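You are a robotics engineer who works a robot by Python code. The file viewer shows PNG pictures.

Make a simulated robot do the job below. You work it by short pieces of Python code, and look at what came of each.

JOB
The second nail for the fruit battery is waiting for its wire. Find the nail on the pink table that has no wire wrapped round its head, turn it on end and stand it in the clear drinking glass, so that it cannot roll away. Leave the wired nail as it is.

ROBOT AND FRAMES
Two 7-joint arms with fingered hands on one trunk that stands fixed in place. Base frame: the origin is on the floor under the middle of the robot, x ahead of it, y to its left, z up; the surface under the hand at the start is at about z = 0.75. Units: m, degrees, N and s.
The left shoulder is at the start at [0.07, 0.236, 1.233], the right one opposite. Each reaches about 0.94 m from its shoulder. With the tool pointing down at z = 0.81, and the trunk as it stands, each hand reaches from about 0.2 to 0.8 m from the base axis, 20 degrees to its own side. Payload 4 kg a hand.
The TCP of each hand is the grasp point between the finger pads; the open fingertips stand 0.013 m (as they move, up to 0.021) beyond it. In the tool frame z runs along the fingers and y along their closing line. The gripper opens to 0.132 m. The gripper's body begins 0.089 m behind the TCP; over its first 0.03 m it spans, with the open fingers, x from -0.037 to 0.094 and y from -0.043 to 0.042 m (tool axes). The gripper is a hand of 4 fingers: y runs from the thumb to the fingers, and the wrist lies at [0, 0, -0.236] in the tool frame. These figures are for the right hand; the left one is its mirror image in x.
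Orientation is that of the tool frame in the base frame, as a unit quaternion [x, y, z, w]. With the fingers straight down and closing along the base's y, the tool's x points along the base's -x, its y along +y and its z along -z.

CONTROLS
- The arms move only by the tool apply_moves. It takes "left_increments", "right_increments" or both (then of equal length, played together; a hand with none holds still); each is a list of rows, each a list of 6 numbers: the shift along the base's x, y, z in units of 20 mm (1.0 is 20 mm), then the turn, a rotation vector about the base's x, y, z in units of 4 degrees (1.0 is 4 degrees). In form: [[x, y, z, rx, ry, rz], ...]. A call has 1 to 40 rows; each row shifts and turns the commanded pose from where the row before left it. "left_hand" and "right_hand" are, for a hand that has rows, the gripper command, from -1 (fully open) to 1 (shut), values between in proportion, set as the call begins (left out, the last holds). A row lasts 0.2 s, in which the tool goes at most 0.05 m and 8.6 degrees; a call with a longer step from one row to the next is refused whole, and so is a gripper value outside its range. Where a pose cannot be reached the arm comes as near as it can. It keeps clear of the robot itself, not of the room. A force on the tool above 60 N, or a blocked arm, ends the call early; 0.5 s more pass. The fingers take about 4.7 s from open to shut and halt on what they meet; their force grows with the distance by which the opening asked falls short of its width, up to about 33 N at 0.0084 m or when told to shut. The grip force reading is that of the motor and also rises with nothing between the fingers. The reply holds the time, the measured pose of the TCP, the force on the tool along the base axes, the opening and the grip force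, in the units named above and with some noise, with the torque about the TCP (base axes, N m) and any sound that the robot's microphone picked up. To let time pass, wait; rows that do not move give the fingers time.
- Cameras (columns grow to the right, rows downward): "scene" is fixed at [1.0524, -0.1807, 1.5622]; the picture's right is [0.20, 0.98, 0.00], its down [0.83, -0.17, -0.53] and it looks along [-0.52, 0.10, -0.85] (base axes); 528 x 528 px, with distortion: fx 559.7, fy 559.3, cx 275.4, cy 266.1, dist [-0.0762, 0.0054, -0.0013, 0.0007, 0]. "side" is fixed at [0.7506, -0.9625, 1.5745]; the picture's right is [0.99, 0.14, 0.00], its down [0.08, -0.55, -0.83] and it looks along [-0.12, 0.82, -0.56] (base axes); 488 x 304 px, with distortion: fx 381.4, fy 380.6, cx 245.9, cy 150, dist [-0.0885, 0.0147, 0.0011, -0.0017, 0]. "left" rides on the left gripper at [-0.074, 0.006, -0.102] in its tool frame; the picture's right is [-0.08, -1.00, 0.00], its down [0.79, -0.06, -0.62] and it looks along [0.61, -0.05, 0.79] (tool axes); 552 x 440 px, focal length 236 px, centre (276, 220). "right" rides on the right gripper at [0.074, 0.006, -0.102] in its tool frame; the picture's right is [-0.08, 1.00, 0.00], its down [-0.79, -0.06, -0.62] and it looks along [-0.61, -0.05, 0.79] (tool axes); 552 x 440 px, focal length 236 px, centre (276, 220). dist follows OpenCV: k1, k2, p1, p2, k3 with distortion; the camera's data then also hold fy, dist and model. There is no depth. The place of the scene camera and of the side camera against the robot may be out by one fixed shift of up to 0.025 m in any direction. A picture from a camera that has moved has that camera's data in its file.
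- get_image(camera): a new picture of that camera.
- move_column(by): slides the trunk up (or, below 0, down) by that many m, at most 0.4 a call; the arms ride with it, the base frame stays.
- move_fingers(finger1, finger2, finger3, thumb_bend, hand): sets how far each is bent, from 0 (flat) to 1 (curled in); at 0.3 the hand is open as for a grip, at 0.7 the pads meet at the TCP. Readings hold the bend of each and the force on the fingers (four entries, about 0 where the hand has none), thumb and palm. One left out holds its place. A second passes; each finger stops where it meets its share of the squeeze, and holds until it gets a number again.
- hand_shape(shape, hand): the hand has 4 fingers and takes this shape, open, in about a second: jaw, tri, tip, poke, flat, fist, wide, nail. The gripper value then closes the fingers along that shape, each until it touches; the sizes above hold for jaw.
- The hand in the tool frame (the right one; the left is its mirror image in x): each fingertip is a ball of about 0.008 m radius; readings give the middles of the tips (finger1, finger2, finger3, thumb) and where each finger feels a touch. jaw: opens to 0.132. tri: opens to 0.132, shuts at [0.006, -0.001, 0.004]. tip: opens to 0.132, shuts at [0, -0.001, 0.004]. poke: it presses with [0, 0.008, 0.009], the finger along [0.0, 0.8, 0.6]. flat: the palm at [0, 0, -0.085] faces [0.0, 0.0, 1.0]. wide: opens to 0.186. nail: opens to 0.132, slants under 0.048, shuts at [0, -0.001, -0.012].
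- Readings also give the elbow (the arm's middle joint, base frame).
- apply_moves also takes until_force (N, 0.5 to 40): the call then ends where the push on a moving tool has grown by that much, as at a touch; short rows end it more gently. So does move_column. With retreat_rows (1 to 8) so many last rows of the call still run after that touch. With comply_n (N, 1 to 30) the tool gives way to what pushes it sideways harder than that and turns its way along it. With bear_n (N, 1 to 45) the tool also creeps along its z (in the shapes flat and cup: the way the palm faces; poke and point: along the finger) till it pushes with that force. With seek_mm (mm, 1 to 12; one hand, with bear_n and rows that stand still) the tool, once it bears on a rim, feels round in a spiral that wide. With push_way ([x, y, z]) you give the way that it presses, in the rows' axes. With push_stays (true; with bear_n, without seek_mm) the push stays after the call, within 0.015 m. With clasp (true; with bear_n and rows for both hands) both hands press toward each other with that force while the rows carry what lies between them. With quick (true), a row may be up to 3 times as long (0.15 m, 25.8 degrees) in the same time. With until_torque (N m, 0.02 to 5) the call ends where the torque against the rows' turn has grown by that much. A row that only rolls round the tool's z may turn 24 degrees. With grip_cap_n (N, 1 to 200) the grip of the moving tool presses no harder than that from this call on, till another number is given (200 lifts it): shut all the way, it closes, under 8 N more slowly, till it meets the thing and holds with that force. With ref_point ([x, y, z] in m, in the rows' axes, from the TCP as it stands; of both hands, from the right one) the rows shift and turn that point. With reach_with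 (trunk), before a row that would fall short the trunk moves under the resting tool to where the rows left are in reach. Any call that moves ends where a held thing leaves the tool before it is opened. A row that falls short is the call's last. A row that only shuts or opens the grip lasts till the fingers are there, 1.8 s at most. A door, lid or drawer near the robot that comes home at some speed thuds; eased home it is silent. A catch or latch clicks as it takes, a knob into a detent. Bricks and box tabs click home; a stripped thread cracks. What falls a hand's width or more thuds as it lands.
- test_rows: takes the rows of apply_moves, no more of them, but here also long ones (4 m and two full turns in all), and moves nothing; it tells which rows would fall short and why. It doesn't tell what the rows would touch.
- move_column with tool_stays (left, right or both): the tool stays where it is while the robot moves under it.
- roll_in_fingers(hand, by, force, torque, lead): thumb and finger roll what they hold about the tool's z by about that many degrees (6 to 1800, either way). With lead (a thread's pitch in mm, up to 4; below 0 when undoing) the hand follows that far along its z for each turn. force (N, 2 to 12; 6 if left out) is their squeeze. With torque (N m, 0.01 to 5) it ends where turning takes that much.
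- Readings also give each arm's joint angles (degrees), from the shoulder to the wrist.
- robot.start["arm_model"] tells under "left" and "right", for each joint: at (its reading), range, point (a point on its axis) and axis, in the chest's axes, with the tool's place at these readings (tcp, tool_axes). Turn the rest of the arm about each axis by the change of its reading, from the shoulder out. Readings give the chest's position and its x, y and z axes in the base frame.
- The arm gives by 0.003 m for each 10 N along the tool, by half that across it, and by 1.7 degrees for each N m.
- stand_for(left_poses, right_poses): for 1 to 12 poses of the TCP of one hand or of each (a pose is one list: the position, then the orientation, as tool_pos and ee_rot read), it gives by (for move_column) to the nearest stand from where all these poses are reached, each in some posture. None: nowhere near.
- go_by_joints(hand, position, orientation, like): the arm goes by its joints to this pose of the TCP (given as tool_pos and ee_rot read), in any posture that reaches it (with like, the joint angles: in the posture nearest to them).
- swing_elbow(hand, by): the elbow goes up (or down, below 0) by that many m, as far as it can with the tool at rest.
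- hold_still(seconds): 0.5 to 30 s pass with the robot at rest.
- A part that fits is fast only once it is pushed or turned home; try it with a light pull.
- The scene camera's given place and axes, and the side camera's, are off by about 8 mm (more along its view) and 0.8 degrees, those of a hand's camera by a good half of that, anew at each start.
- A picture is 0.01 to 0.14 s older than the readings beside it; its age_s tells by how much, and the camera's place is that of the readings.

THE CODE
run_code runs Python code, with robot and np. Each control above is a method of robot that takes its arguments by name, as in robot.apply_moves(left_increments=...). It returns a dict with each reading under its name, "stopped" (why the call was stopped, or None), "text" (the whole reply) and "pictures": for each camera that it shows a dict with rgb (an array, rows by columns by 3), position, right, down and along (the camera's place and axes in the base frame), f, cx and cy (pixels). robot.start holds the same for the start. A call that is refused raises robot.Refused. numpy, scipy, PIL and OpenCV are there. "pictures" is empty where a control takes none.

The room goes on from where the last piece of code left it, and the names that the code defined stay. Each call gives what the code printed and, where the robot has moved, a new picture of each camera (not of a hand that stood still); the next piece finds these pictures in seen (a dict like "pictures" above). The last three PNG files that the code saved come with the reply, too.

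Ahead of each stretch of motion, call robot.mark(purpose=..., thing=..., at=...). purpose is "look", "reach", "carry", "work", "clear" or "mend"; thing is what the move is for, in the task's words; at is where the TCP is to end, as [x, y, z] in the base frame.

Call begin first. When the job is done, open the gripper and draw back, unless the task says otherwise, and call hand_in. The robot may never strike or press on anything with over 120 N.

Request:
begin()

```text
The code runs in /workdir/runs/start0.
time_s: 0.0
left_tool_pos: [0.5333, 0.1707, 1.0843]
left_ee_rot: [0.0, 1.0, 0.001, -0.001]
left_wrist_force: [-0.1, 0.5, 0.2]
left_torque: [0.01, 0.05, -0.01]
left_width: 0.1318
left_grasp_force: 0.0
left_shape: jaw
left_bend: [0.3, 0.3, 0.3, 0.3]
left_finger forces: [0.0, 0.0, 0.0, 0.1, 0.0, 0.1]
left_fingertips: [[-0.0232, 0.074, 0.0054], [0.0002, 0.0743, 0.0046], [0.0227, 0.0743, 0.0053], [0.0003, -0.0758, 0.0046]]
left_joint angles: [125.3, 30.3, -111.6, 98.6, -83.1, 29.2, -115.8]
left_elbow: [0.3341, 0.3844, 1.4028]
right_tool_pos: [0.5728, -0.307, 1.0605]
right_ee_rot: [0.001, 1.0, 0.0, -0.001]
right_wrist_force: [-0.1, 0.3, -0.3]
right_torque: [0.01, -0.02, 0.04]
right_width: 0.1318
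right_grasp_force: 0.1
right_shape: jaw
right_bend: [0.3, 0.3, 0.3, 0.3]
right_finger forces: [0.1, 0.1, 0.0, 0.1, 0.0, 0.0]
right_fingertips: [[0.0229, 0.0735, 0.0052], [0.0001, 0.0735, 0.0044], [-0.0237, 0.074, 0.0048], [0.0005, -0.0751, 0.004]]
right_joint angles: [-44.1, 146.2, 39.3, 92.2, -67.5, 35.7, 48.8]
right_elbow: [0.2952, -0.4137, 1.433]
trunk travel left (down, up): [-0.712, 0.228]
chest position: [0.0038, -0.0007, 1.2315]
chest axes: [[1.0, -0.0002, -0.0038], [0.0002, 1.0, 0.0003], [0.0038, -0.0003, 1.0]]
at 0 s; pictures: scene, right, left, side
```

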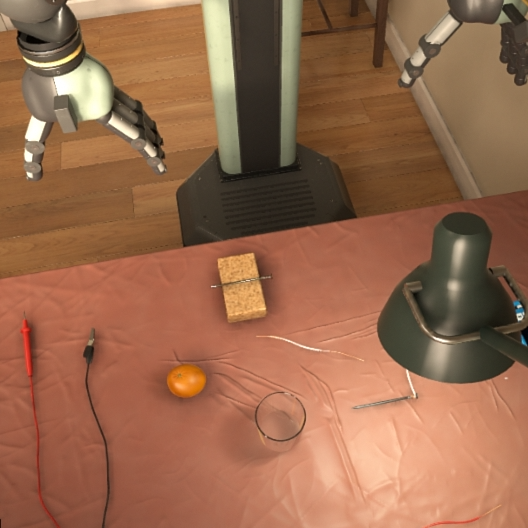

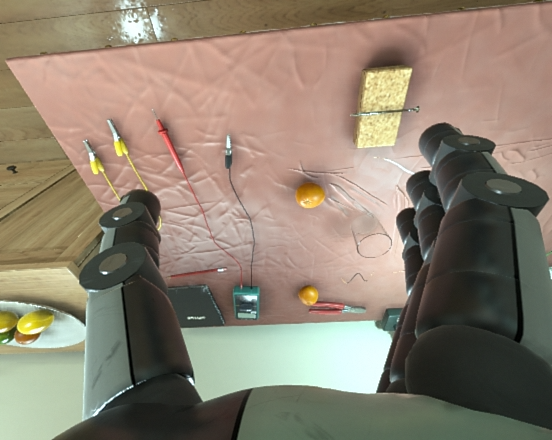

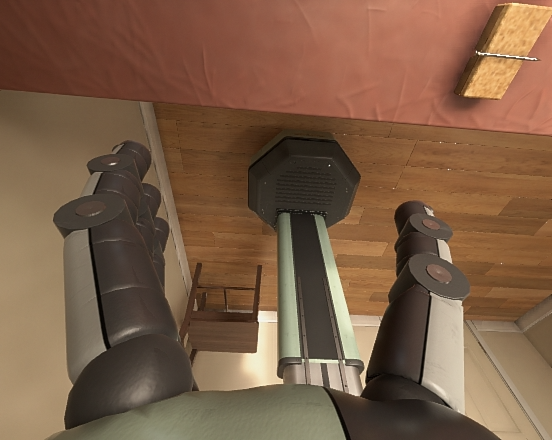

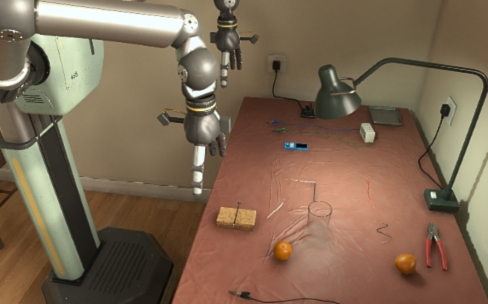

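```python
import numpy as np, cv2
from PIL import Image
S=robot.start
print(S.keys())
for k,p in S['pictures'].items():
    print(k,{a:(b if a!='rgb' else b.shape) for a,b in p.items()})
print(S['arm_model'])
def crop(p,box,s,name):
    im=Image.fromarray(np.asarray(p['rgb']).astype(np.uint8)).crop(box)
    im=im.resize((im.width*s,im.height*s),Image.BICUBIC); im.save(name)
P=S['pictures']
crop(P['scene'],(190,235,330,465),5,'a.png')
crop(P['right'],(330,50,440,270),5,'b.png')
crop(P['side'],(200,160,350,270),7,'c.png')
```

```text
dict_keys(['stopped', 'text', 'time_s', 'left_tool_pos', 'left_ee_rot', 'left_wrist_force', 'left_torque', 'left_width', 'left_grasp_force', 'left_shape', 'left_bend', 'left_finger forces', 'left_fingertips', 'left_joint angles', 'left_elbow', 'right_tool_pos', 'right_ee_rot', 'right_wrist_force', 'right_torque', 'right_width', 'right_grasp_force', 'right_shape', 'right_bend', 'right_finger forces', 'right_fingertips', 'right_joint angles', 'right_elbow', 'trunk travel left (down, up)', 'chest position', 'chest axes', 'pictures', 'arm_model'])
scene {'position': array([ 1.0524, -0.1807,  1.5622]), 'right': array([0.1962, 0.9806, 0.    ]), 'down': array([ 0.8316, -0.1664, -0.5298]), 'along': array([-0.5195,  0.104 , -0.8481]), 'f': 559.7, 'cx': 275.4, 'cy': 266.1, 'fy': 559.3, 'dist': array([-0.0762,  0.0054, -0.0013,  0.0007,  0.    ]), 'model': 'radial', 'age_s': 0.097, 'rgb': (528, 528, 3)}
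right {'position': array([ 0.4992, -0.299 ,  1.164 ]), 'right': array([7.77e-02, 9.97e-01, 7.00e-04]), 'down': array([ 0.7856, -0.0617,  0.6156]), 'along': array([ 0.6138, -0.0473, -0.788 ]), 'f': 236.5, 'cx': 276.0, 'cy': 220.0, 'age_s': 0.039, 'rgb': (440, 552, 3)}
left {'position': array([0.6068, 0.176 , 1.1863]), 'right': array([ 7.68e-02, -9.97e-01, -7.00e-04]), 'down': array([-0.7849, -0.0608,  0.6167]), 'along': array([-0.6149, -0.0468, -0.7872]), 'f': 236.5, 'cx': 276.0, 'cy': 220.0, 'age_s': 0.051, 'rgb': (440, 552, 3)}
side {'position': array([ 0.7506, -0.9625,  1.5745]), 'right': array([0.9898, 0.1422, 0.    ]), 'down': array([ 0.0796, -0.5536, -0.829 ]), 'along': array([-0.1179,  0.8205, -0.5593]), 'f': 381.4, 'cx': 245.9, 'cy': 150.0, 'fy': 380.6, 'dist': array([-0.0885,  0.0147,  0.0011, -0.0017,  0.    ]), 'model': 'radial', 'age_s': 0.073, 'rgb': (304, 488, 3)}
{'left': {'at': [125.33, 30.31, -111.61, 98.56, -83.13, 29.16, -115.78], 'range': [[-66.0, 170.0], [-23.0, 147.0], [-147.0, 147.0], [2.0, 144.0], [-84.0, 84.0], [-115.0, 115.0], [-172.0, 172.0]], 'point': [[0.0653, 0.1627, 0.0005], [0.0653, 0.2359, 0.0005], [0.1385, 0.2886, 0.0527], [0.328, 0.3861, 0.1739], [0.4884, 0.1546, 0.161], [0.5233, 0.1712, 0.0927], [0.5236, 0.1712, 0.0377]], 'axis': [[0.0, -1.0, 0.0003], [-0.5814, 0.0003, 0.8136], [-0.7024, -0.5049, -0.5017], [0.3892, 0.3177, -0.8646], [-0.7833, -0.3798, -0.4922], [-0.4348, 0.9005, -0.0031], [-0.0065, 0.0003, 1.0]], 'slides': [False, False, False, False, False, False, False], 'tcp': [0.5248, 0.1712, -0.1436], 'tool_axes': [[-1.0, 0.0001, -0.0065], [0.0001, 1.0, -0.0003], [0.0065, -0.0003, -1.0]]}, 'right': {'at': [-44.13, 146.23, 39.31, 92.19, -67.48, 35.69, 48.78], 'range': [[-66.0, 170.0], [-23.0, 147.0], [-147.0, 147.0], [2.0, 144.0], [-84.0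, 84.0], [-115.0, 115.0], [-172.0, 172.0]], 'point': [[0.0653, -0.1618, 0.0006], [0.0653, -0.2351, 0.0006], [0.1254, -0.293, 0.063], [0.2907, -0.4116, 0.1998], [0.528, -0.275, 0.1326], [0.5629, -0.3052, 0.0691], [0.5632, -0.3052, 0.0141]], 'axis': [[0.0, -1.0, 0.0003], [-0.7204, 0.0002, 0.6936], [0.5766, -0.5556, 0.599], [-0.1581, 0.6434, 0.749], [0.6068, -0.5351, 0.5878], [0.659, 0.7521, 0.0043], [0.0069, -0.0003, -1.0]], 'slides': [False, False, False, False, False, False, False], 'tcp': [0.5645, -0.3052, -0.1673], 'tool_axes': [[-1.0, 0.0001, -0.0069], [0.0001, 1.0, -0.0003], [0.0069, -0.0003, -1.0]]}}
at 0 s; pictures: a.png, b.png, c.png
```

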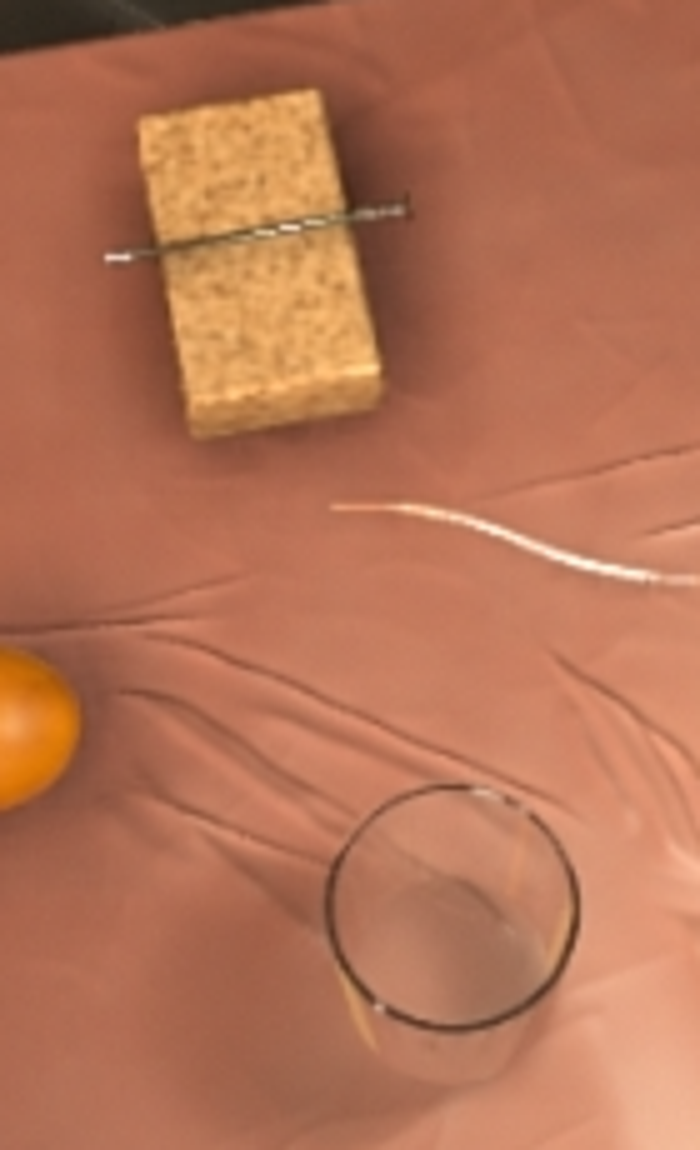

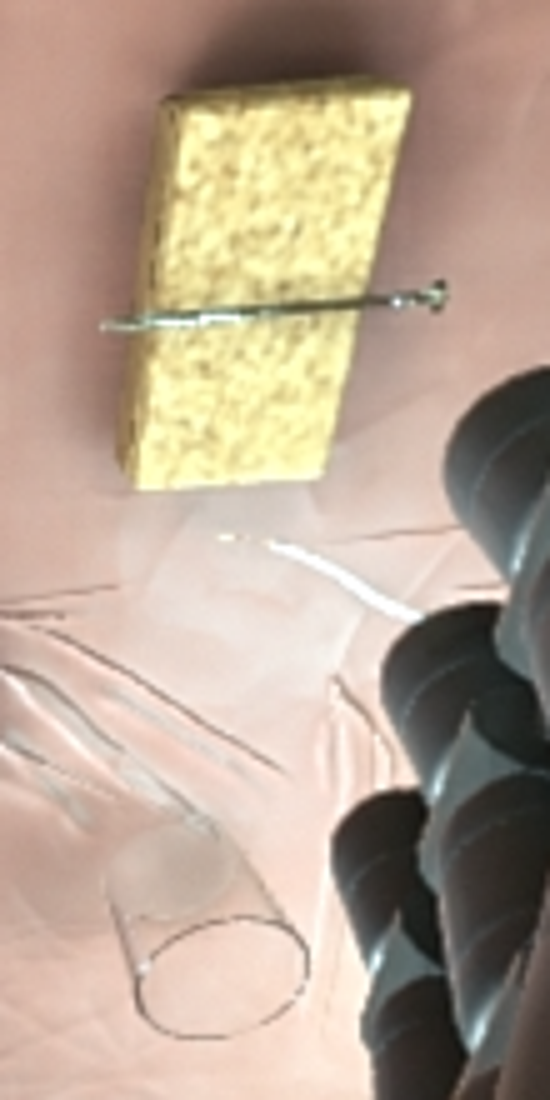

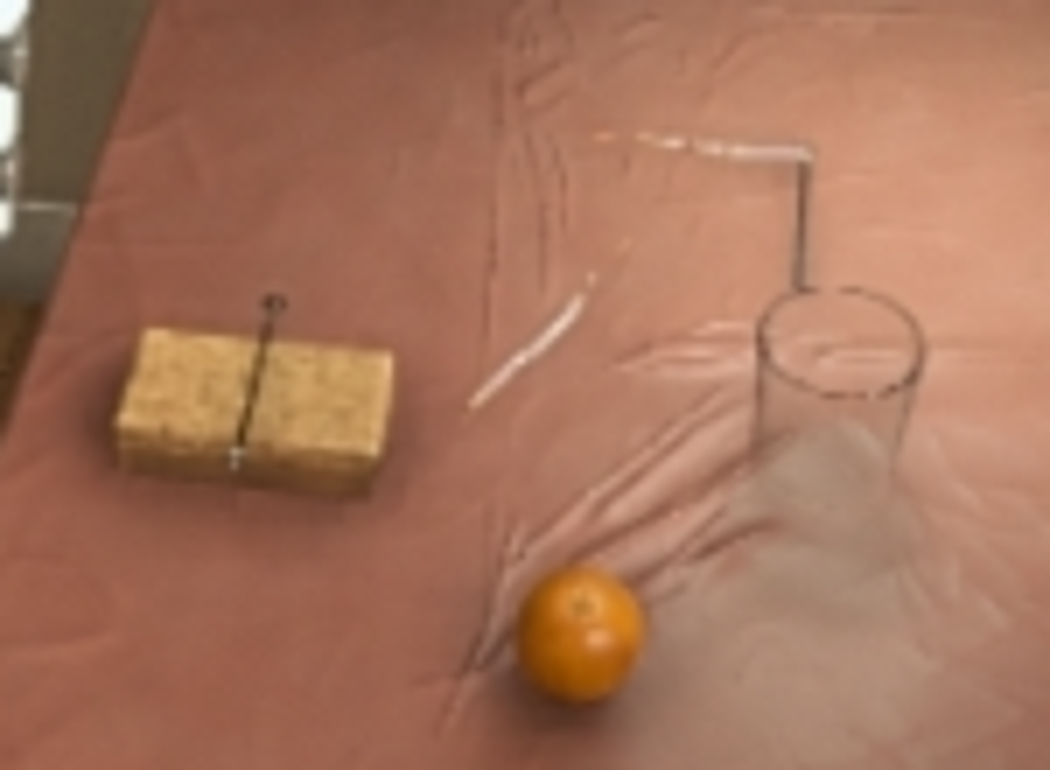

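```python
from scipy.spatial.transform import Rotation as R
from scipy.optimize import least_squares
def ray(p,u,v):
    K=np.array([[p['f'],0,p['cx']],[0,p.get('fy',p['f']),p['cy']],[0,0,1.]])
    d=np.array(p.get('dist',np.zeros(5)),float)
    x,y=cv2.undistortPoints(np.array([[[u,v]]],float),K,d)[0,0]
    r=x*np.array(p['right'])+y*np.array(p['down'])+np.array(p['along'])
    return np.array(p['position']),r/np.linalg.norm(r)
def proj(p,X):
    X=np.atleast_2d(X)-np.array(p['position'])
    c=X@np.array([p['right'],p['down'],p['along']]).T
    K=np.array([[p['f'],0,p['cx']],[0,p.get('fy',p['f']),p['cy']],[0,0,1.]])
    d=np.array(p.get('dist',np.zeros(5)),float)
    return cv2.projectPoints(c,np.zeros(3),np.zeros(3),K,d)[0][:,0]
def tri(obs):
    A=np.zeros((3,3));b=np.zeros(3);rs=[]
    for p,u,v in obs:
        o,r=ray(p,u,v);M=np.eye(3)-np.outer(r,r);A+=M;b+=M@o;rs.append((o,M))
    X=np.linalg.solve(A,b)
    return X.round(4),[round(float(np.linalg.norm(M@(X-o))),4) for o,M in rs]
def onz(p,u,v,z):
    o,r=ray(p,u,v);return (o+r*(z-o[2])/r[2]).round(4)
crop(P['left'],(440,0,552,110),8,'a.png')
crop(P['scene'],(330,330,450,430),8,'b.png')
crop(P['side'],(230,40,488,260),4,'c.png')
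sc,rt,lf,sd=P['scene'],P['right'],P['left'],P['side']
def A(x,y):return (sc,190+x/5-.5,235+y/5-.5)
def B(x,y):return (rt,330+x/5-.5,50+y/5-.5)
def C(x,y):return (sd,200+x/7-.5,160+y/7-.5)
print('head',tri([A(408,208),B(440,296),C(274,302)]))
print('tip',tri([A(105,259),B(102,326),C(235,466)]))
print('c1',tri([A(138,118),B(170,98),C(118,424)]))
print('c2',tri([A(320,90),B(410,88),C(147,330)]))
print('c3',tri([A(380,368),B(323,477),C(392,352)]))
print('c4',tri([A(188,402),B(137,490),C(378,455)]))
print('rim',tri([A(453,907),B(222,977),C(840,342)]))
print('bot',tri([A(450,980),B(170,870),C(820,470)]))
```

```text
head (array([ 0.6007, -0.0978,  0.7902]), [0.0035, 0.0007, 0.0038])
tip (array([ 0.6006, -0.1963,  0.7894]), [0.0042, 0.0003, 0.0041])
c1 (array([ 0.5465, -0.1796,  0.7859]), [0.0042, 0.0041, 0.0047])
c2 (array([ 0.5477, -0.1177,  0.7851]), [0.0042, 0.0011, 0.0041])
c3 (array([ 0.6546, -0.1177,  0.7863]), [0.0044, 0.0008, 0.0044])
c4 (array([ 0.6551, -0.1779,  0.7853]), [0.0051, 0.0009, 0.0057])
rim (array([ 0.8396, -0.1319,  0.8279]), [0.0047, 0.0011, 0.0053])
bot (array([ 0.8399, -0.1328,  0.7576]), [0.0051, 0.0011, 0.0054])
at 0 s; pictures: a.png, b.png, c.png
```

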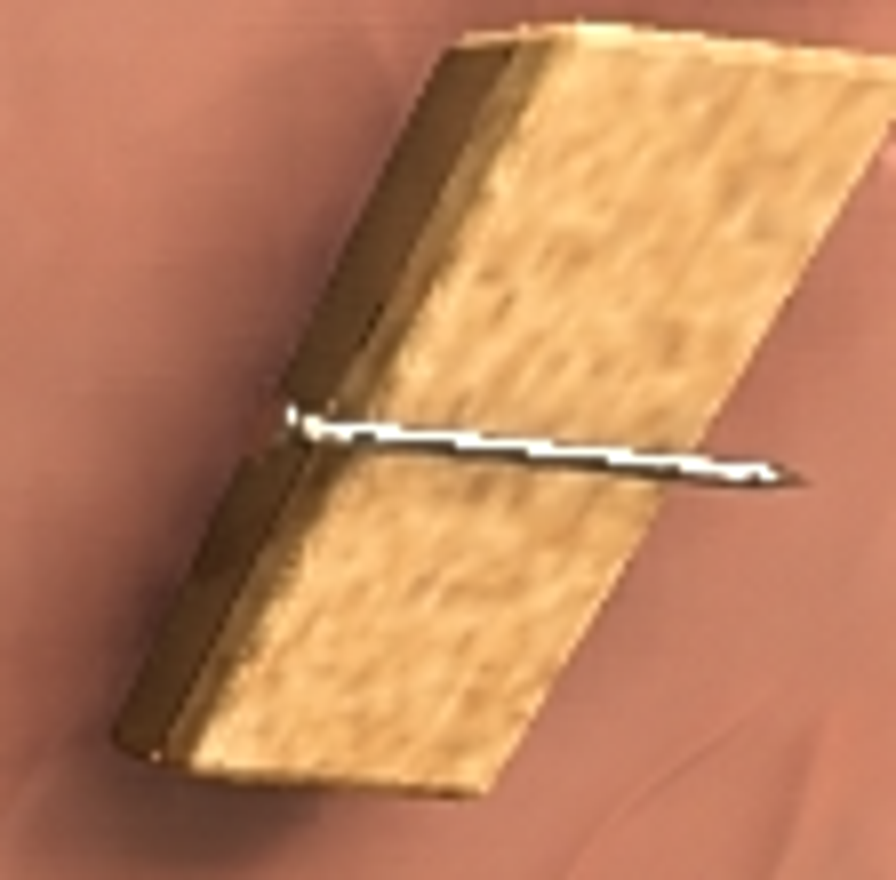

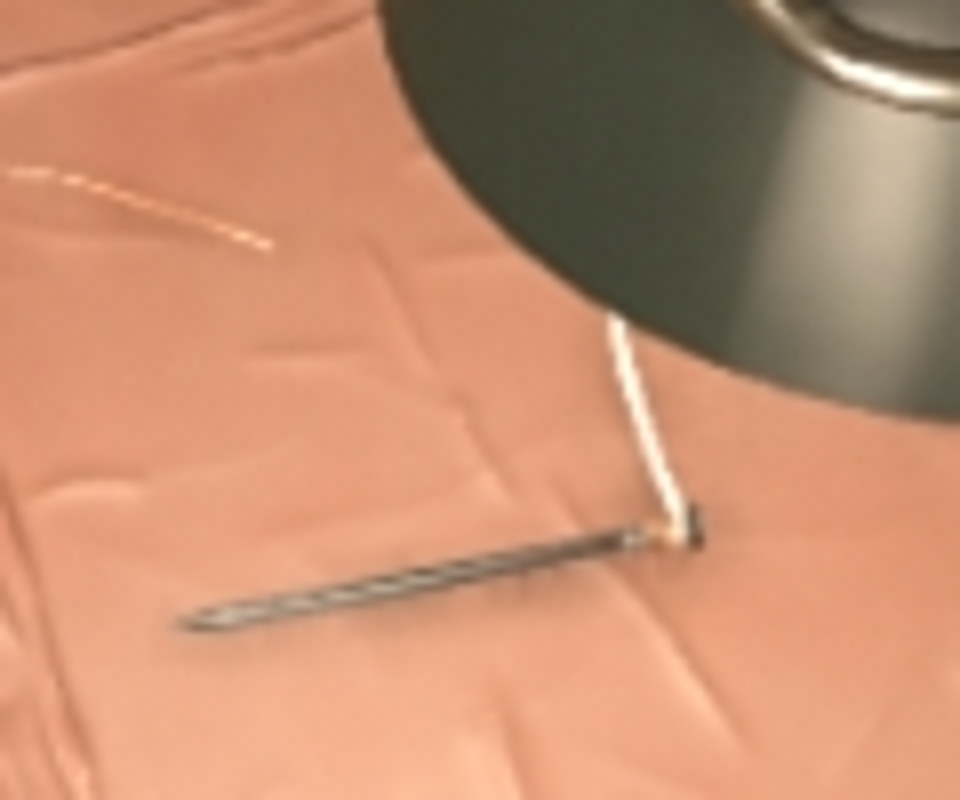

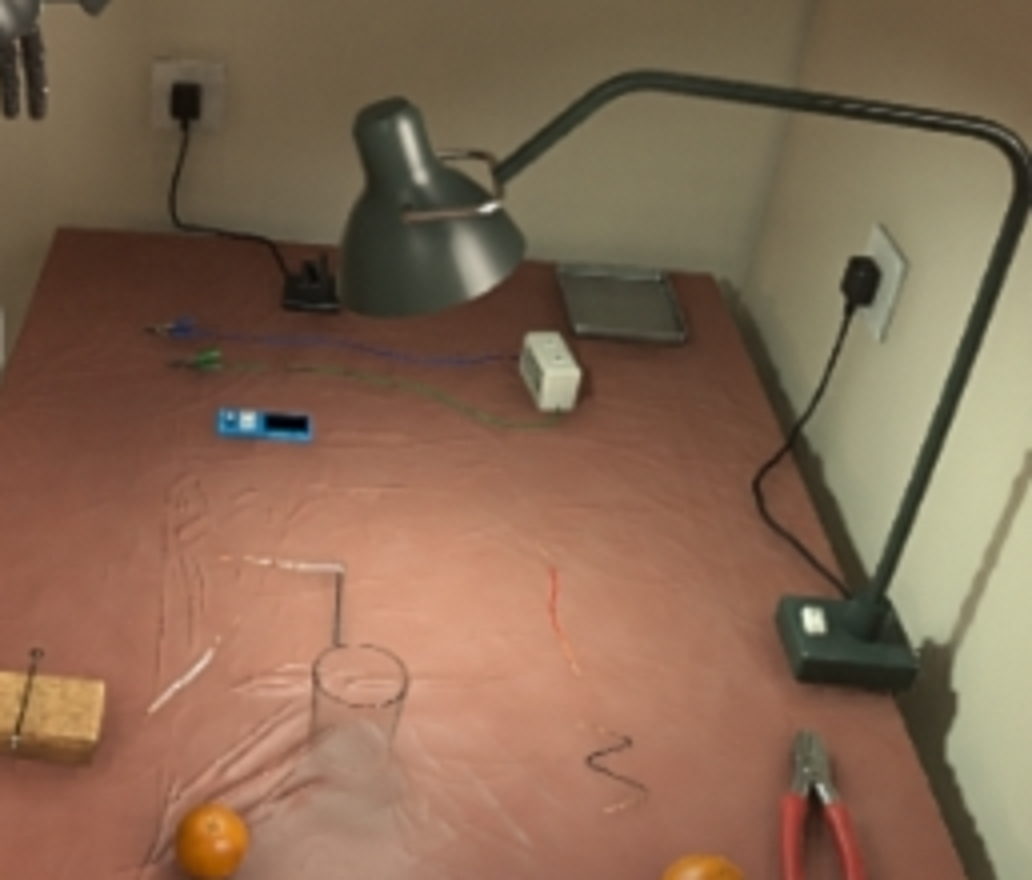

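```python
def avg(cam,n=8):
    ims=[];p=None
    for i in range(n):
        r=robot.get_image(camera=cam);p=r['pictures'][cam];ims.append(np.asarray(p['rgb']).astype(float))
    p=dict(p);p['rgb']=np.mean(ims,0);return p
P0={c:avg(c) for c in ['scene','side','right','left']}
def crop(p,box,s,name,gain=1,pts=None):
    a=np.asarray(p['rgb']).astype(np.float32)[box[1]:box[3],box[0]:box[2]]
    if gain!=1: a=(a-a.mean((0,1)))*gain+128
    a=cv2.resize(a,None,fx=s,fy=s,interpolation=cv2.INTER_CUBIC).clip(0,255).astype(np.uint8)
    if pts is not None:
        for u,v in pts: cv2.circle(a,(int(round((u+.5-box[0])*s)),int(round((v+.5-box[1])*s))),2,(0,255,255),-1)
    if name: Image.fromarray(a).save(name)
    return a
crop(P0['scene'],(240,380,320,470),10,'a.png',3);
crop(P0['side'],(295,192,345,250),16,'b.png',3);
crop(P0['right'],(340,205,400,265),15,'c.png',3);
print('lamp top',tri([(sc,462,224),(sd,326,68)]))
print('lamp mouth',tri([(sc,450,335),(sd,338,106)]))
print('orange',tri([(sc,186.5,380.5),(sd,282.5,250),(rt,310,195.5)]))
AM=S['arm_model']
def fk(side,q,chest=np.array([0.0038,-0.0007,1.2315]),axes=np.array(S['chest axes']).T,full=False):
    m=AM[side];Rm=np.eye(3);t=np.zeros(3);pts=[]
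    for i in range(7):
        a=np.array(m['axis'][i]);a=a/np.linalg.norm(a);p=np.array(m['point'][i])
        pts.append(chest+axes@(Rm@p+t))
        Ri=R.from_rotvec(a*np.radians(q[i]-m['at'][i])).as_matrix()
        t=t+Rm@(p-Ri@p);Rm=Rm@Ri
    pos=chest+axes@(Rm@np.array(m['tcp'])+t);Ro=axes@Rm@np.array(m['tool_axes']).T
    return (pos,Ro,pts) if full else (pos,Ro)
print(fk('right',S['right_joint angles'],full=True))
```

```text
lamp top (array([0.8227, 0.0192, 1.1949]), [0.0046, 0.0046])
lamp mouth (array([0.8694, 0.0237, 1.0806]), [0.0037, 0.0037])
orange (array([ 0.7457, -0.2533,  0.7765]), [0.0048, 0.0049, 0.0011])
(array([ 0.56749423, -0.30616776,  1.06212294]), array([[-1.00002555e+00,  1.18965045e-03,  3.09617531e-03],
       [ 1.19333979e-03,  9.99999395e-01,  1.47295071e-04],
       [-3.09602658e-03,  1.51050105e-04, -1.00002631e+00]]), [array([ 0.06906992, -0.16251324,  1.23180332]), array([ 0.06905527, -0.23581324,  1.23178133]), array([ 0.12932714, -0.29378932,  1.29394538]), array([ 0.29500953, -0.41257851,  1.43011973]), array([ 0.53214899, -0.27606904,  1.36216734]), array([ 0.56679339, -0.30627351,  1.29852901]), array([ 0.56688419, -0.30624885,  1.24352787])])
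at 0 s; pictures: a.png, b.png, c.png
```

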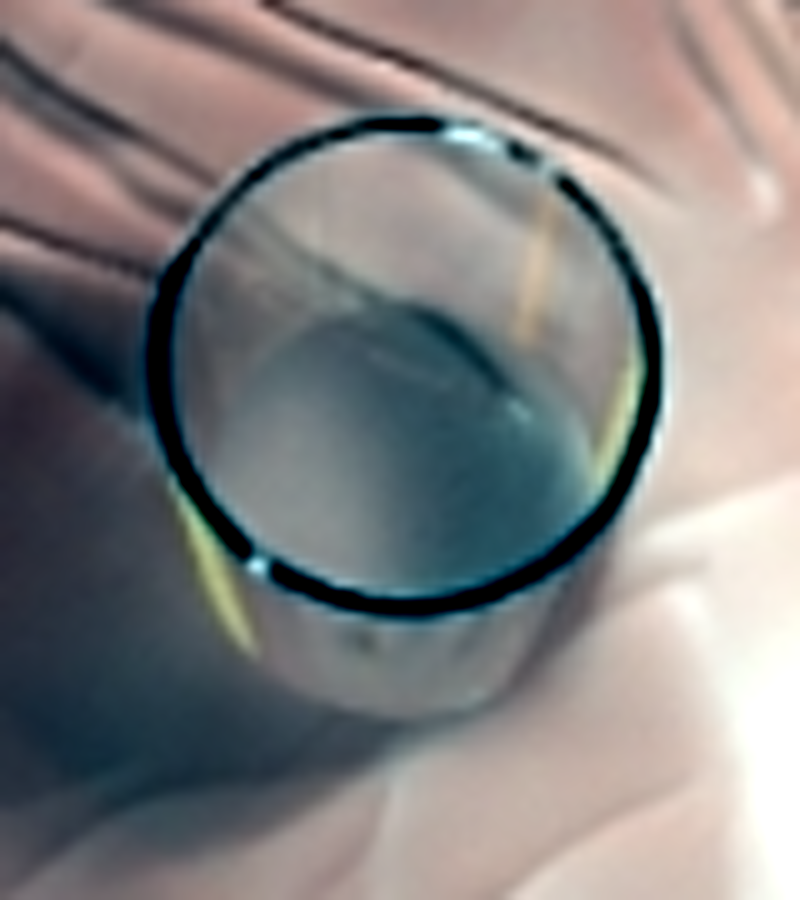

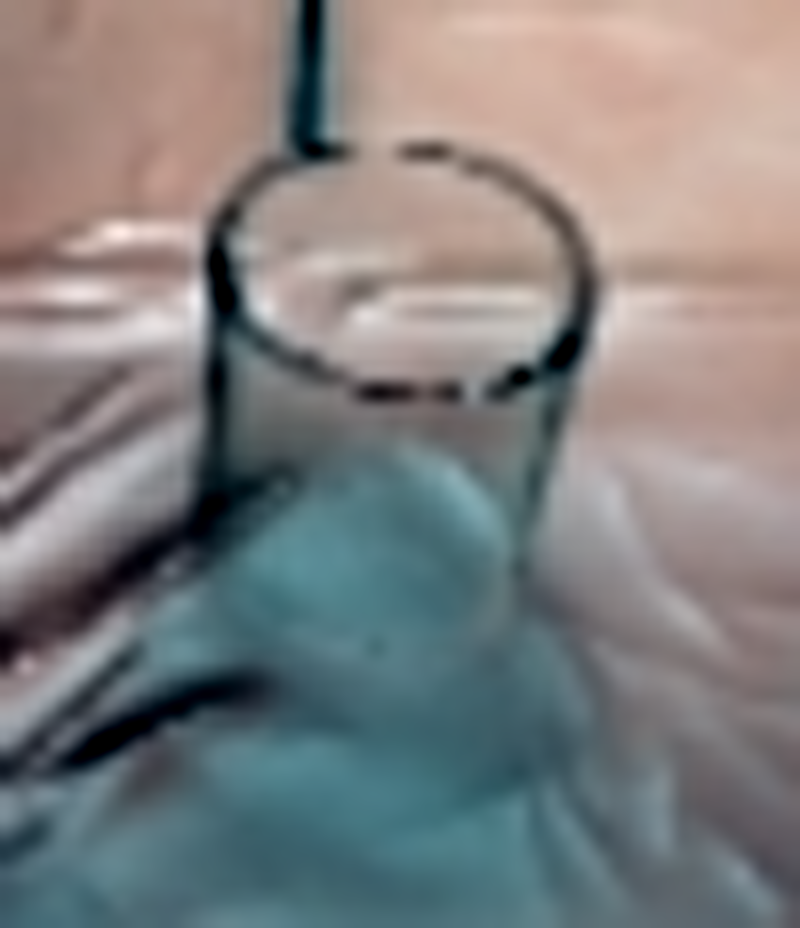

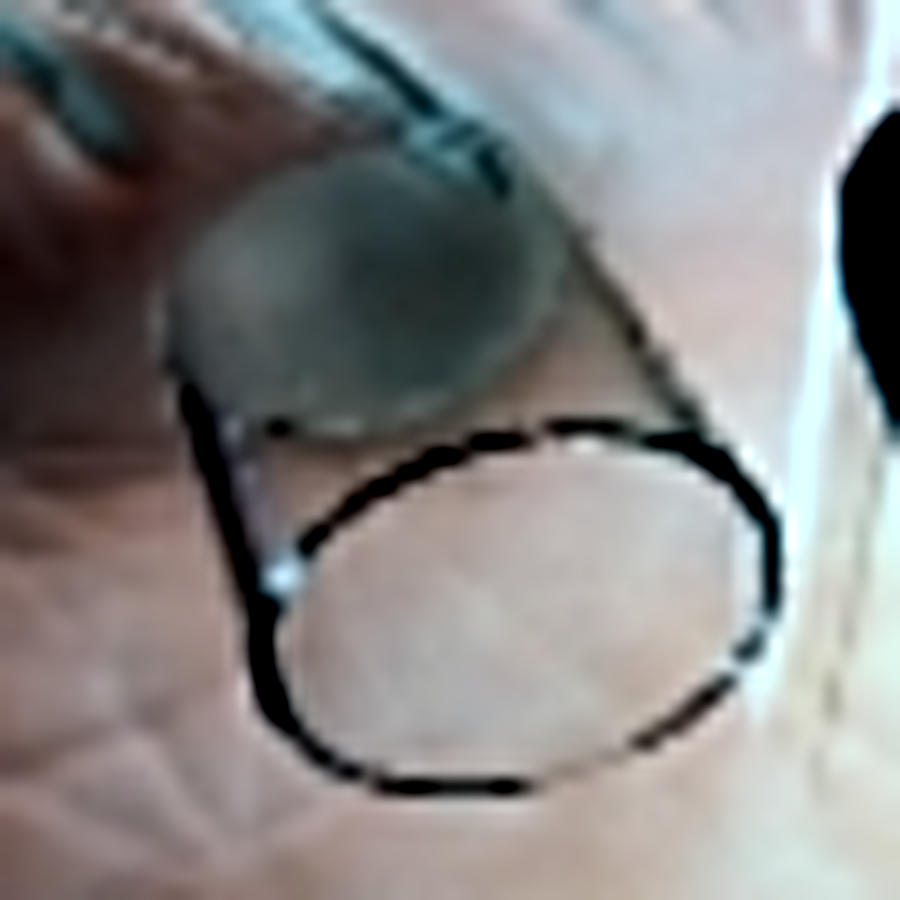

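```python
def frame(x,z):
    z=np.array(z,float);z/=np.linalg.norm(z);x=np.array(x,float);x-=z*(x@z);x/=np.linalg.norm(x)
    return np.array([x,np.cross(z,x),z]).T
def Rend(az,pit,s=1):
    az,pit=np.radians([az,pit]);return frame([0,0,s],[np.cos(pit)*np.cos(az),np.cos(pit)*np.sin(az),-np.sin(pit)])
def ik(side,pos,Ro,q0,dz=0,w=2e-4):
    rg=np.array(AM[side]['range']);ch=np.array([0.0088,-0.0007,1.23+dz])
    q0=np.clip(q0,rg[:,0]+1.01,rg[:,1]-1.01)
    def f(q):
        p,Rr=fk(side,q,ch)
        return np.r_[(p-pos)*100,R.from_matrix(Rr@Ro.T).as_rotvec()*30,(q-q0)*w]
    r=least_squares(f,q0,bounds=(rg[:,0]+1,rg[:,1]-1))
    return r.x,np.linalg.norm(r.fun[:3])*10,np.degrees(np.linalg.norm(r.fun[3:6])/30)
def path(side,q,wps,dz,n=6):
    p0,R0=fk(side,q,np.array([0.0088,-0.0007,1.23+dz]));out=[]
    for p1,R1 in wps:
        rv=R.from_matrix(R1@R0.T).as_rotvec();e=0
        for t in np.linspace(0,1,n+1)[1:]:
            q,ep,er=ik(side,p0+(np.array(p1)-p0)*t,R.from_rotvec(rv*t).as_matrix()@R0,q,dz);e=max(e,ep,er)
        out.append((q.round(0).tolist(),round(e,1)));p0,R0=np.array(p1),R1
    return out
Rg=frame([0,1,0],[0,0,-1])
for dz in [0,-0.15]:
  for az in [0,25]:
    print('R',dz,az,path('right',np.array(S['right_joint angles']),[([.6,-.122,.785],Rg),([.85,-.125,.92],Rend(az,20)),([.86,-.125,.84],Rend(az,20))],dz))
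RgL=frame([0,-1,0],[0,0,-1])
for dz in [0,-0.15]:
    print('L',dz,path('left',np.array(S['left_joint angles']),[([.6,-.122,.785],RgL),([.85,-.135,.92],Rend(-20,20,-1)),([.86,-.135,.84],Rend(-20,20,-1))],dz))
def row(p0,R0,p1,R1): return list((np.array(p1)-np.array(p0))/.02)+list(np.degrees(R.from_matrix(R1@R0.T).as_rotvec())/4)
def chain(p0,R0,wps):
    out=[]
    for p1,R1 in wps: out.append([float(v) for v in row(p0,R0,p1,R1)]);p0,R0=p1,R1
    return out
p0=np.array(S['right_tool_pos']);R0=R.from_quat(S['right_ee_rot']).as_matrix()
for az in [0,25]:
    print(robot.test_rows(right_increments=chain(p0,R0,[([.6,-.122,.85],Rg),([.6,-.122,.785],Rg),([.6,-.122,.85],Rg),([.85,-.125,.92],Rend(az,20)),([.86,-.125,.84],Rend(az,20))]))['text'])
```

```text
R 0 0 [([-65.0, 146.0, 38.0, 107.0, -36.0, 7.0, 159.0], np.float64(109.7)), ([-65.0, 146.0, 17.0, 116.0, 49.0, -57.0, 171.0], np.float64(209.7)), ([-65.0, 142.0, 16.0, 115.0, 42.0, -50.0, 171.0], np.float64(253.7))]
R 0 25 [([-65.0, 146.0, 38.0, 107.0, -36.0, 7.0, 159.0], np.float64(109.7)), ([-65.0, 137.0, 24.0, 107.0, 29.0, -27.0, 171.0], np.float64(171.8)), ([-65.0, 138.0, 21.0, 106.0, 28.0, -25.0, 171.0], np.float64(218.1))]
R -0.15 0 [([-65.0, 146.0, 59.0, 102.0, -60.0, 15.0, 158.0], np.float64(53.3)), ([-65.0, 146.0, 27.0, 114.0, 48.0, -64.0, 171.0], np.float64(148.3)), ([-65.0, 146.0, 22.0, 115.0, 48.0, -60.0, 171.0], np.float64(183.4))]
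R -0.15 25 [([-65.0, 146.0, 59.0, 102.0, -60.0, 15.0, 158.0], np.float64(53.3)), ([-65.0, 133.0, 38.0, 105.0, 21.0, -26.0, 171.0], np.float64(111.9)), ([-65.0, 136.0, 30.0, 105.0, 25.0, -26.0, 171.0], np.float64(145.4))]
L 0 [([86.0, -22.0, -125.0, 37.0, -63.0, 23.0, -23.0], np.float64(10.0)), ([77.0, -5.0, -112.0, 44.0, -3.0, -28.0, -161.0], np.float64(0.0)), ([66.0, -21.0, -140.0, 10.0, -0.0, -13.0, -138.0], np.float64(9.0))]
L -0.15 [([106.0, -22.0, -127.0, 46.0, -66.0, 39.0, -18.0], np.float64(2.1)), ([105.0, -7.0, -131.0, 58.0, -18.0, -24.0, -126.0], np.float64(10.4)), ([95.0, -11.0, -135.0, 49.0, -11.0, -24.0, -128.0], np.float64(0.0))]
right hand would fall short: row 1, 2, 3, 4, 5 (row 1: joint 1, 2 at its end (1 is at the shoulder); short by 0.168 m and 53.0 degrees; another posture of the arm reaches the last pose; with reach_with the robot looks for a place from which the rows are in reach)
right fingertips at the last pose, as now bent (base frame): [[0.871, -0.198, 0.861], [0.863, -0.198, 0.839], [0.855, -0.198, 0.818], [0.862, -0.049, 0.839]]
right hand would fall short: row 1, 2, 3, 4, 5 (row 1: joint 1, 2 at its end (1 is at the shoulder); short by 0.168 m and 53.0 degrees; another posture of the arm reaches the last pose; with reach_with the robot looks for a place from which the rows are in reach)
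right fingertips at the last pose, as now bent (base frame): [[0.901, -0.185, 0.861], [0.894, -0.189, 0.839], [0.887, -0.192, 0.818], [0.83, -0.054, 0.839]]
at 0 s; pictures: scene, side
```

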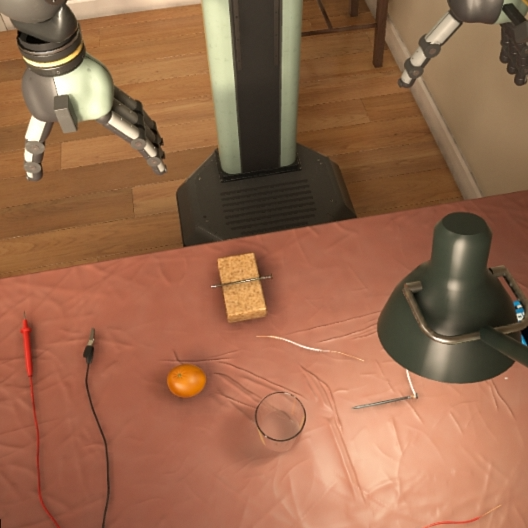

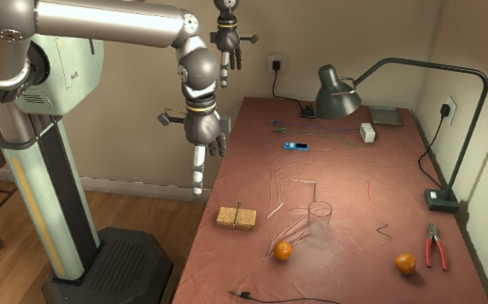

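```python
p0=np.array(S['left_tool_pos']);R0=R.from_quat(S['left_ee_rot']).as_matrix()
for dz in [0.1,0.15,0.2]:
  for az in [-15,-25,-35]:
    u=np.array([0,0,dz])
    w=[([.6,-.122,.85],RgL),([.6,-.122,.775],RgL),([.6,-.122,.85],RgL),([.85,-.135,.92],Rend(az,20,-1)),([.87,-.145,.83],Rend(az,20,-1))]
    r=robot.test_rows(left_increments=chain(p0,R0,[(np.array(p)+u,Rr) for p,Rr in w]))
    print(dz,az,r['text'].split('\n')[0])
print(r)
print(robot.stand_for(left_poses=[list(map(float,list(p)+list(R.from_matrix(Rr).as_quat()))) for p,Rr in w]))
# rim of the lamp shade
pts_sc=[(378,325),(385,350),(400,368),(425,379),(455,382),(485,378),(510,366)]
pts_sd=[(315,112),(320,117),(330,118.5),(342,117),(352,112),(359,105),(361,100)]
def circ(c,r,n=(0,0,1),N=360):
    n=np.array(n,float);n/=np.linalg.norm(n);a=np.cross(n,[0,1,0]);a/=np.linalg.norm(a);b=np.cross(n,a)
    t=np.linspace(0,2*np.pi,N,endpoint=False);return np.array(c)+r*(np.outer(np.cos(t),a)+np.outer(np.sin(t),b))
def dcurve(p,X,pts):
    U=proj(p,X);return [np.min(np.linalg.norm(U-q,axis=1)) for q in np.array(pts)]
r=least_squares(lambda v:np.r_[dcurve(sc,circ(v[:3],v[3],(v[4],v[5],1),2000),pts_sc),dcurve(sd,circ(v[:3],v[3],(v[4],v[5],1),2000),pts_sd)],[.87,.024,1.08,.065,-.3,0])
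print(r.x,r.fun.round(1))
```

```text
0.1 -15 left hand would fall short: row 2, 3, 4 (row 2: joint 2 at its end (1 is at the shoulder); short by 0.045 m and 0.0 degrees; another posture of the arm reaches the last pose; with reach_with the robot looks for a place from which the rows are in reach)
0.1 -25 left hand would fall short: row 2, 3, 4 (row 2: joint 2 at its end (1 is at the shoulder); short by 0.045 m and 0.0 degrees; another posture of the arm reaches the last pose; with reach_with the robot looks for a place from which the rows are in reach)
0.1 -35 left hand would fall short: row 2, 3, 4 (row 2: joint 2 at its end (1 is at the shoulder); short by 0.045 m and 0.0 degrees; another posture of the arm reaches the last pose; with reach_with the robot looks for a place from which the rows are in reach)
0.15 -15 left hand would fall short: row 1, 2, 3, 4, 5 (row 1: the arm would meet the robot's body; short by 0.008 m and 2.0 degrees; another posture of the arm reaches the last pose; with reach_with the robot looks for a place from which the rows are in reach)
0.15 -25 left hand would fall short: row 1, 2, 3, 4 (row 1: the arm would meet the robot's body; short by 0.008 m and 2.0 degrees; another posture of the arm reaches the last pose; with reach_with the robot looks for a place from which the rows are in reach)
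0.15 -35 left hand would fall short: row 1, 2, 3, 4 (row 1: the arm would meet the robot's body; short by 0.008 m and 2.0 degrees; another posture of the arm reaches the last pose; with reach_with the robot looks for a place from which the rows are in reach)
0.2 -15 left hand would fall short: row 1, 2, 3, 4, 5 (row 1: the arm would meet the robot's body; short by 0.019 m and 6.0 degrees; another posture of the arm reaches the last pose; with reach_with the robot looks for a place from which the rows are in reach)
0.2 -25 left hand would fall short: row 1, 2, 3, 4, 5 (row 1: the arm would meet the robot's body; short by 0.019 m and 6.0 degrees; another posture of the arm reaches the last pose; with reach_with the robot looks for a place from which the rows are in reach)
0.2 -35 left hand would fall short: row 1, 2, 3, 4, 5 (row 1: the arm would meet the robot's body; short by 0.019 m and 6.0 degrees; another posture of the arm reaches the last pose; with reach_with the robot looks for a place from which the rows are in reach)
{'stopped': None, 'text': "left hand would fall short: row 1, 2, 3, 4, 5 (row 1: the arm would meet the robot's body; short by 0.019 m and 6.0 degrees; another posture of the arm reaches the last pose; with reach_with the robot looks for a place from which the rows are in reach)\nleft fingertips at the last pose, as now bent (base frame): [[0.921, -0.092, 1.051], [0.915, -0.087, 1.029], [0.909, -0.083, 1.008], [0.828, -0.209, 1.03]]", 'left hand would fall short': "row 1, 2, 3, 4, 5 (row 1: the arm would meet the robot's body; short by 0.019 m and 6.0 degrees; another posture of the arm reaches the last pose; with reach_with the robot looks for a place from which the rows are in reach)", 'left fingertips at the last pose, as now bent (base frame)':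 [[0.921, -0.092, 1.051], [0.915, -0.087, 1.029], [0.909, -0.083, 1.008], [0.828, -0.209, 1.03]], 'pictures': {}}
{'stopped': None, 'text': 'by: None', 'by': None, 'pictures': {}}
[ 0.85406006  0.02943719  1.10374454  0.07451581 -0.31457637 -0.43423427] [0.6 0.4 0.1 1.4 1.9 0.1 0.6 1.9 0.6 0.9 1.7 2.2 2.7 2.4]
at 0 s; pictures: scene, side
```

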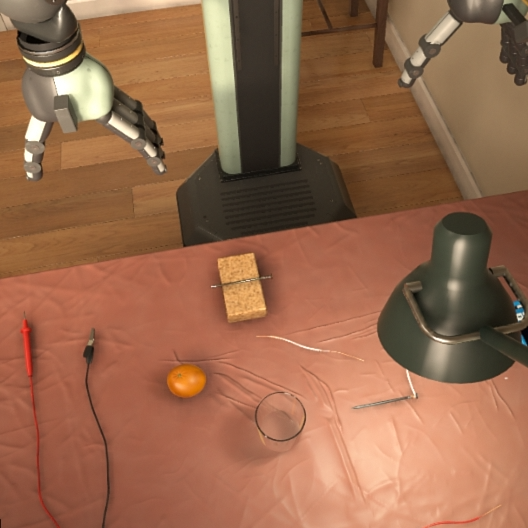

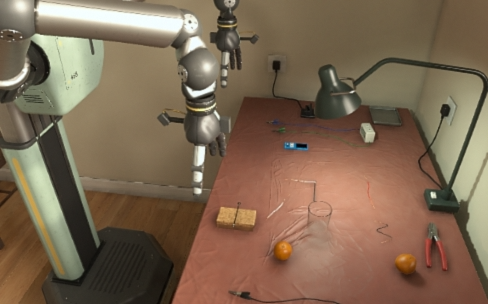

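```python
def pose(p,Rr): return list(map(float,list(p)+list(R.from_matrix(Rr).as_quat())))
for nm,(p,Rr) in {'g':([.6,-.122,.775],RgL),'pg':([.6,-.122,.85],RgL),'e1':([.85,-.135,.92],Rend(-25,20,-1)),'e2':([.86,-.14,.835],Rend(-25,20,-1))}.items():
    print('L',nm,robot.stand_for(left_poses=[pose(p,Rr)])['by'])
for nm,(p,Rr) in {'g':([.6,-.122,.775],Rg),'g2':([.6,-.122,.775],RgL),'pg':([.6,-.122,.85],Rg),'e1':([.85,-.125,.92],Rend(15,20)),'e2':([.87,-.125,.835],Rend(15,20))}.items():
    print('R',nm,robot.stand_for(right_poses=[pose(p,Rr)])['by'])
rng=np.random.default_rng(0)
def enum(side,p,Rr,dz,n=40):
    rg=np.array(AM[side]['range']);out=[]
    for i in range(n):
        q,ep,er=ik(side,np.array(p),Rr,rng.uniform(rg[:,0],rg[:,1]),dz)
        if ep<1 and er<.5: out.append(q)
    out.sort(key=lambda q:(q[1]>90,q[2]))
    for q in out: print('   ',q.round(0),fk(side,q,np.array([0.0088,-0.0007,1.23+dz]),full=True)[2][3].round(2))
print('grasp');enum('right',[.6,-.122,.775],Rg,-.05,30)
print('end');enum('right',[.87,-.125,.835],Rend(15,20),-.05,30)
```

```text
L g None
L pg None
L e1 -0.2
L e2 -0.3
R g -0.1
R g2 -0.1
R pg 0.0
R e1 -0.2
R e2 -0.3
grasp
    [ 108.    8. -144.   81.  -41.   24.  166.] [ 0.41 -0.26  1.26]
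    [ 106.   10. -139.   80.  -46.   22.  163.] [ 0.41 -0.27  1.25]
    [ 81.  20. -91.  70. -83.  -6. 140.] [ 0.41 -0.32  1.13]
    [ 81.  20. -91.  70. -83.  -6. 140.] [ 0.41 -0.32  1.13]
    [ 81.  20. -91.  70. -83.  -6. 140.] [ 0.41 -0.32  1.13]
    [ 81.  20. -91.  70. -83.  -6. 140.] [ 0.41 -0.32  1.13]
    [  29.   -6.  -11.   85.    0. -114.   12.] [ 0.27 -0.19  0.89]
    [  29.   -6.  -11.   85.    0. -114.   12.] [ 0.27 -0.19  0.89]
    [  29.   -6.  -11.   85.   -0. -114.   12.] [ 0.27 -0.19  0.89]
end
    [  90.   14. -146.   60.   13.  -27. -138.] [ 0.41 -0.3   1.15]
    [  90.   14. -146.   60.   13.  -27. -138.] [ 0.41 -0.3   1.15]
    [  88.   16. -143.   60.   12.  -26. -142.] [ 0.41 -0.31  1.15]
    [  87.   18. -138.   60.   12.  -25. -146.] [ 0.41 -0.32  1.14]
    [  75.   25. -110.   61.    8.  -22. -171.] [ 0.39 -0.35  1.08]
    [ 64.  26. -89.  61.   4. -20. 171.] [ 0.37 -0.36  1.04]
    [ 64.  26. -89.  61.   4. -20. 171.] [ 0.37 -0.36  1.04]
    [ 61.  26. -82.  61.   3. -20. 165.] [ 0.36 -0.36  1.03]
    [ 60.  26. -81.  61.   3. -20. 165.] [ 0.36 -0.36  1.02]
    [ 57.  25. -73.  61.   1. -20. 158.] [ 0.35 -0.35  1.01]
    [ 53.  23. -65.  61.  -0. -20. 151.] [ 0.34 -0.35  0.99]
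    [ 48.  21. -53.  61.  -3. -20. 141.] [ 0.33 -0.34  0.97]
    [ 36. -12.  15.  60. -13. -28.  72.] [ 0.3  -0.17  0.92]
    [ 36. -14.  17.  60. -13. -29.  69.] [ 0.3  -0.16  0.92]
    [ 38. -19.  27.  60. -13. -31.  59.] [ 0.3  -0.14  0.93]
    [ 39. -22.  34.  60. -13. -32.  51.] [ 0.3  -0.12  0.94]
    [ 39. -22.  34.  60. -13. -32.  51.] [ 0.3  -0.12  0.94]
    [ 39. -22.  34.  60. -13. -32.  51.] [ 0.3  -0.12  0.94]
at 0 s; pictures: scene, side
```

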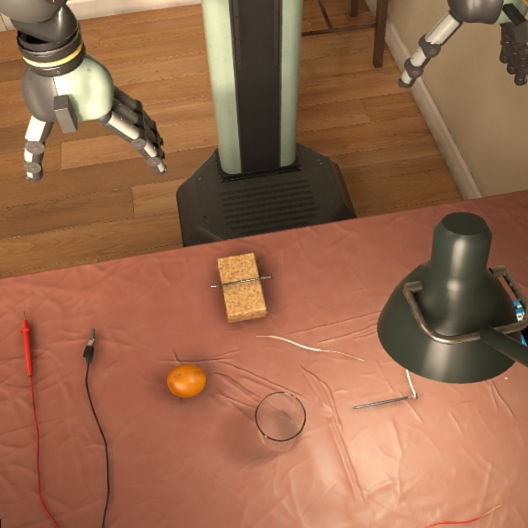

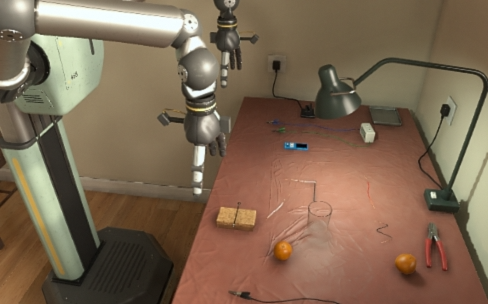

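```python
p0=np.array(S['left_tool_pos']);R0=R.from_quat(S['left_ee_rot']).as_matrix()
for dz in [0.15,0.2,0.25]:
  for rm in [[0,-.03,0],[0,-.06,0],[0,0,dz]]:
    az=-25
    u=np.array([0,0,dz])
    w=[([.6,-.122,.85],RgL),([.6,-.122,.775],RgL),([.6,-.122,.85],RgL),([.85,-.135,.92],Rend(az,20,-1)),([.865,-.14,.83],Rend(az,20,-1))]
    L=[[0]*6]+chain(p0,R0,[(np.array(p)+u,Rr) for p,Rr in w])
    Rr_=[[v/.02 for v in rm]+[0,0,0]]+[[0]*6]*5
    r=robot.test_rows(left_increments=L,right_increments=Rr_)
    print(dz,rm,[t[:150] for t in r['text'].split('\n') if 'fingertips' not in t])
print('grasp');enum('left',[.6,-.122,.775],RgL,-.2,20)
print('end');enum('left',[.865,-.14,.835],Rend(-25,20,-1),-.2,20)
```

```text
0.15 [0, -0.03, 0] ['left hand would fall short: row 2, 3, 4, 5, 6 (row 2: joint 2 at its end (1 is at the shoulder); short by 0.008 m and 2.0 degrees; another posture of ']
0.15 [0, -0.06, 0] ["left hand would fall short: row 2, 3, 4, 5, 6 (row 2: the arm would meet the robot's body; short by 0.009 m and 3.0 degrees; another posture of the ar"]
0.15 [0, 0, 0.15] ['left hand would fall short: row 2, 3, 4, 5, 6 (row 2: joint 2 at its end (1 is at the shoulder); short by 0.01 m and 3.0 degrees; another posture of t', 'right hand would fall short: row 1, 2, 3, 4, 5, 6 (row 1: joint 2, 5 at its end (1 is at the shoulder); short by 0.071 m and 0.0 degrees; another post']
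0.2 [0, -0.03, 0] ["left hand would fall short: row 2, 3, 4, 5, 6 (row 2: the arm would meet the robot's body; short by 0.02 m and 6.0 degrees; another posture of the arm"]
0.2 [0, -0.06, 0] ["left hand would fall short: row 2, 3, 4, 5, 6 (row 2: the arm would meet the robot's body; short by 0.019 m and 6.0 degrees; another posture of the ar"]
0.2 [0, 0, 0.2] ["left hand would fall short: row 2, 3, 4, 5, 6 (row 2: the arm would meet the robot's body; short by 0.02 m and 6.0 degrees; another posture of the arm", 'right hand would fall short: row 1, 2, 3, 4, 5, 6 (row 1: joint 2, 5 at its end (1 is at the shoulder); short by 0.121 m and 0.0 degrees; another post']
0.25 [0, -0.03, 0] ["left hand would fall short: row 2, 3, 4, 5, 6 (row 2: the arm would meet the robot's body; short by 0.034 m and 10.0 degrees; another posture of the a"]
0.25 [0, -0.06, 0] ["left hand would fall short: row 2, 3, 4, 5, 6 (row 2: the arm would meet the robot's body; short by 0.034 m and 10.0 degrees; another posture of the a"]
0.25 [0, 0, 0.25] ["left hand would fall short: row 2, 3, 4, 5, 6 (row 2: the arm would meet the robot's body; short by 0.035 m and 10.0 degrees; another posture of the a", 'right hand would fall short: row 1, 2, 3, 4, 5, 6 (row 1: joint 2, 5 at its end (1 is at the shoulder); short by 0.171 m and 0.0 degrees; the last pos']
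grasp
end
    [ 103.  -13. -146.   51.   -7.  -17. -118.] [0.41 0.14 1.08]
    [  96.   -5. -125.   51.  -10.  -19. -141.] [0.42 0.18 1.05]
    [  86.   -0. -102.   51.  -13.  -23. -165.] [0.42 0.2  1.  ]
    [  84.    0.  -97.   51.  -13.  -24. -171.] [0.42 0.21 0.99]
    [  84.    0.  -97.   51.  -13.  -24. -171.] [0.42 0.21 0.99]
    [ 70.  -1. -68.  51. -11. -30. 157.] [0.4  0.2  0.92]
    [ 58.  -8. -42.  51.  -7. -34. 125.] [0.38 0.17 0.87]
    [ 57.  -9. -38.  51.  -6. -34. 120.] [0.37 0.16 0.87]
    [ 55. -12. -32.  51.  -4. -35. 112.] [0.36 0.15 0.86]
    [ 51. -22. -13.  51.   2. -35.  86.] [0.34 0.1  0.85]
    [ 51. -22. -13.  51.   2. -35.  86.] [0.34 0.1  0.85]
    [ 51. -22. -13.  51.   2. -35.  86.] [0.34 0.1  0.85]
    [ 51. -22. -13.  51.   2. -35.  86.] [0.34 0.1  0.85]
at 0 s; pictures: scene, side
```

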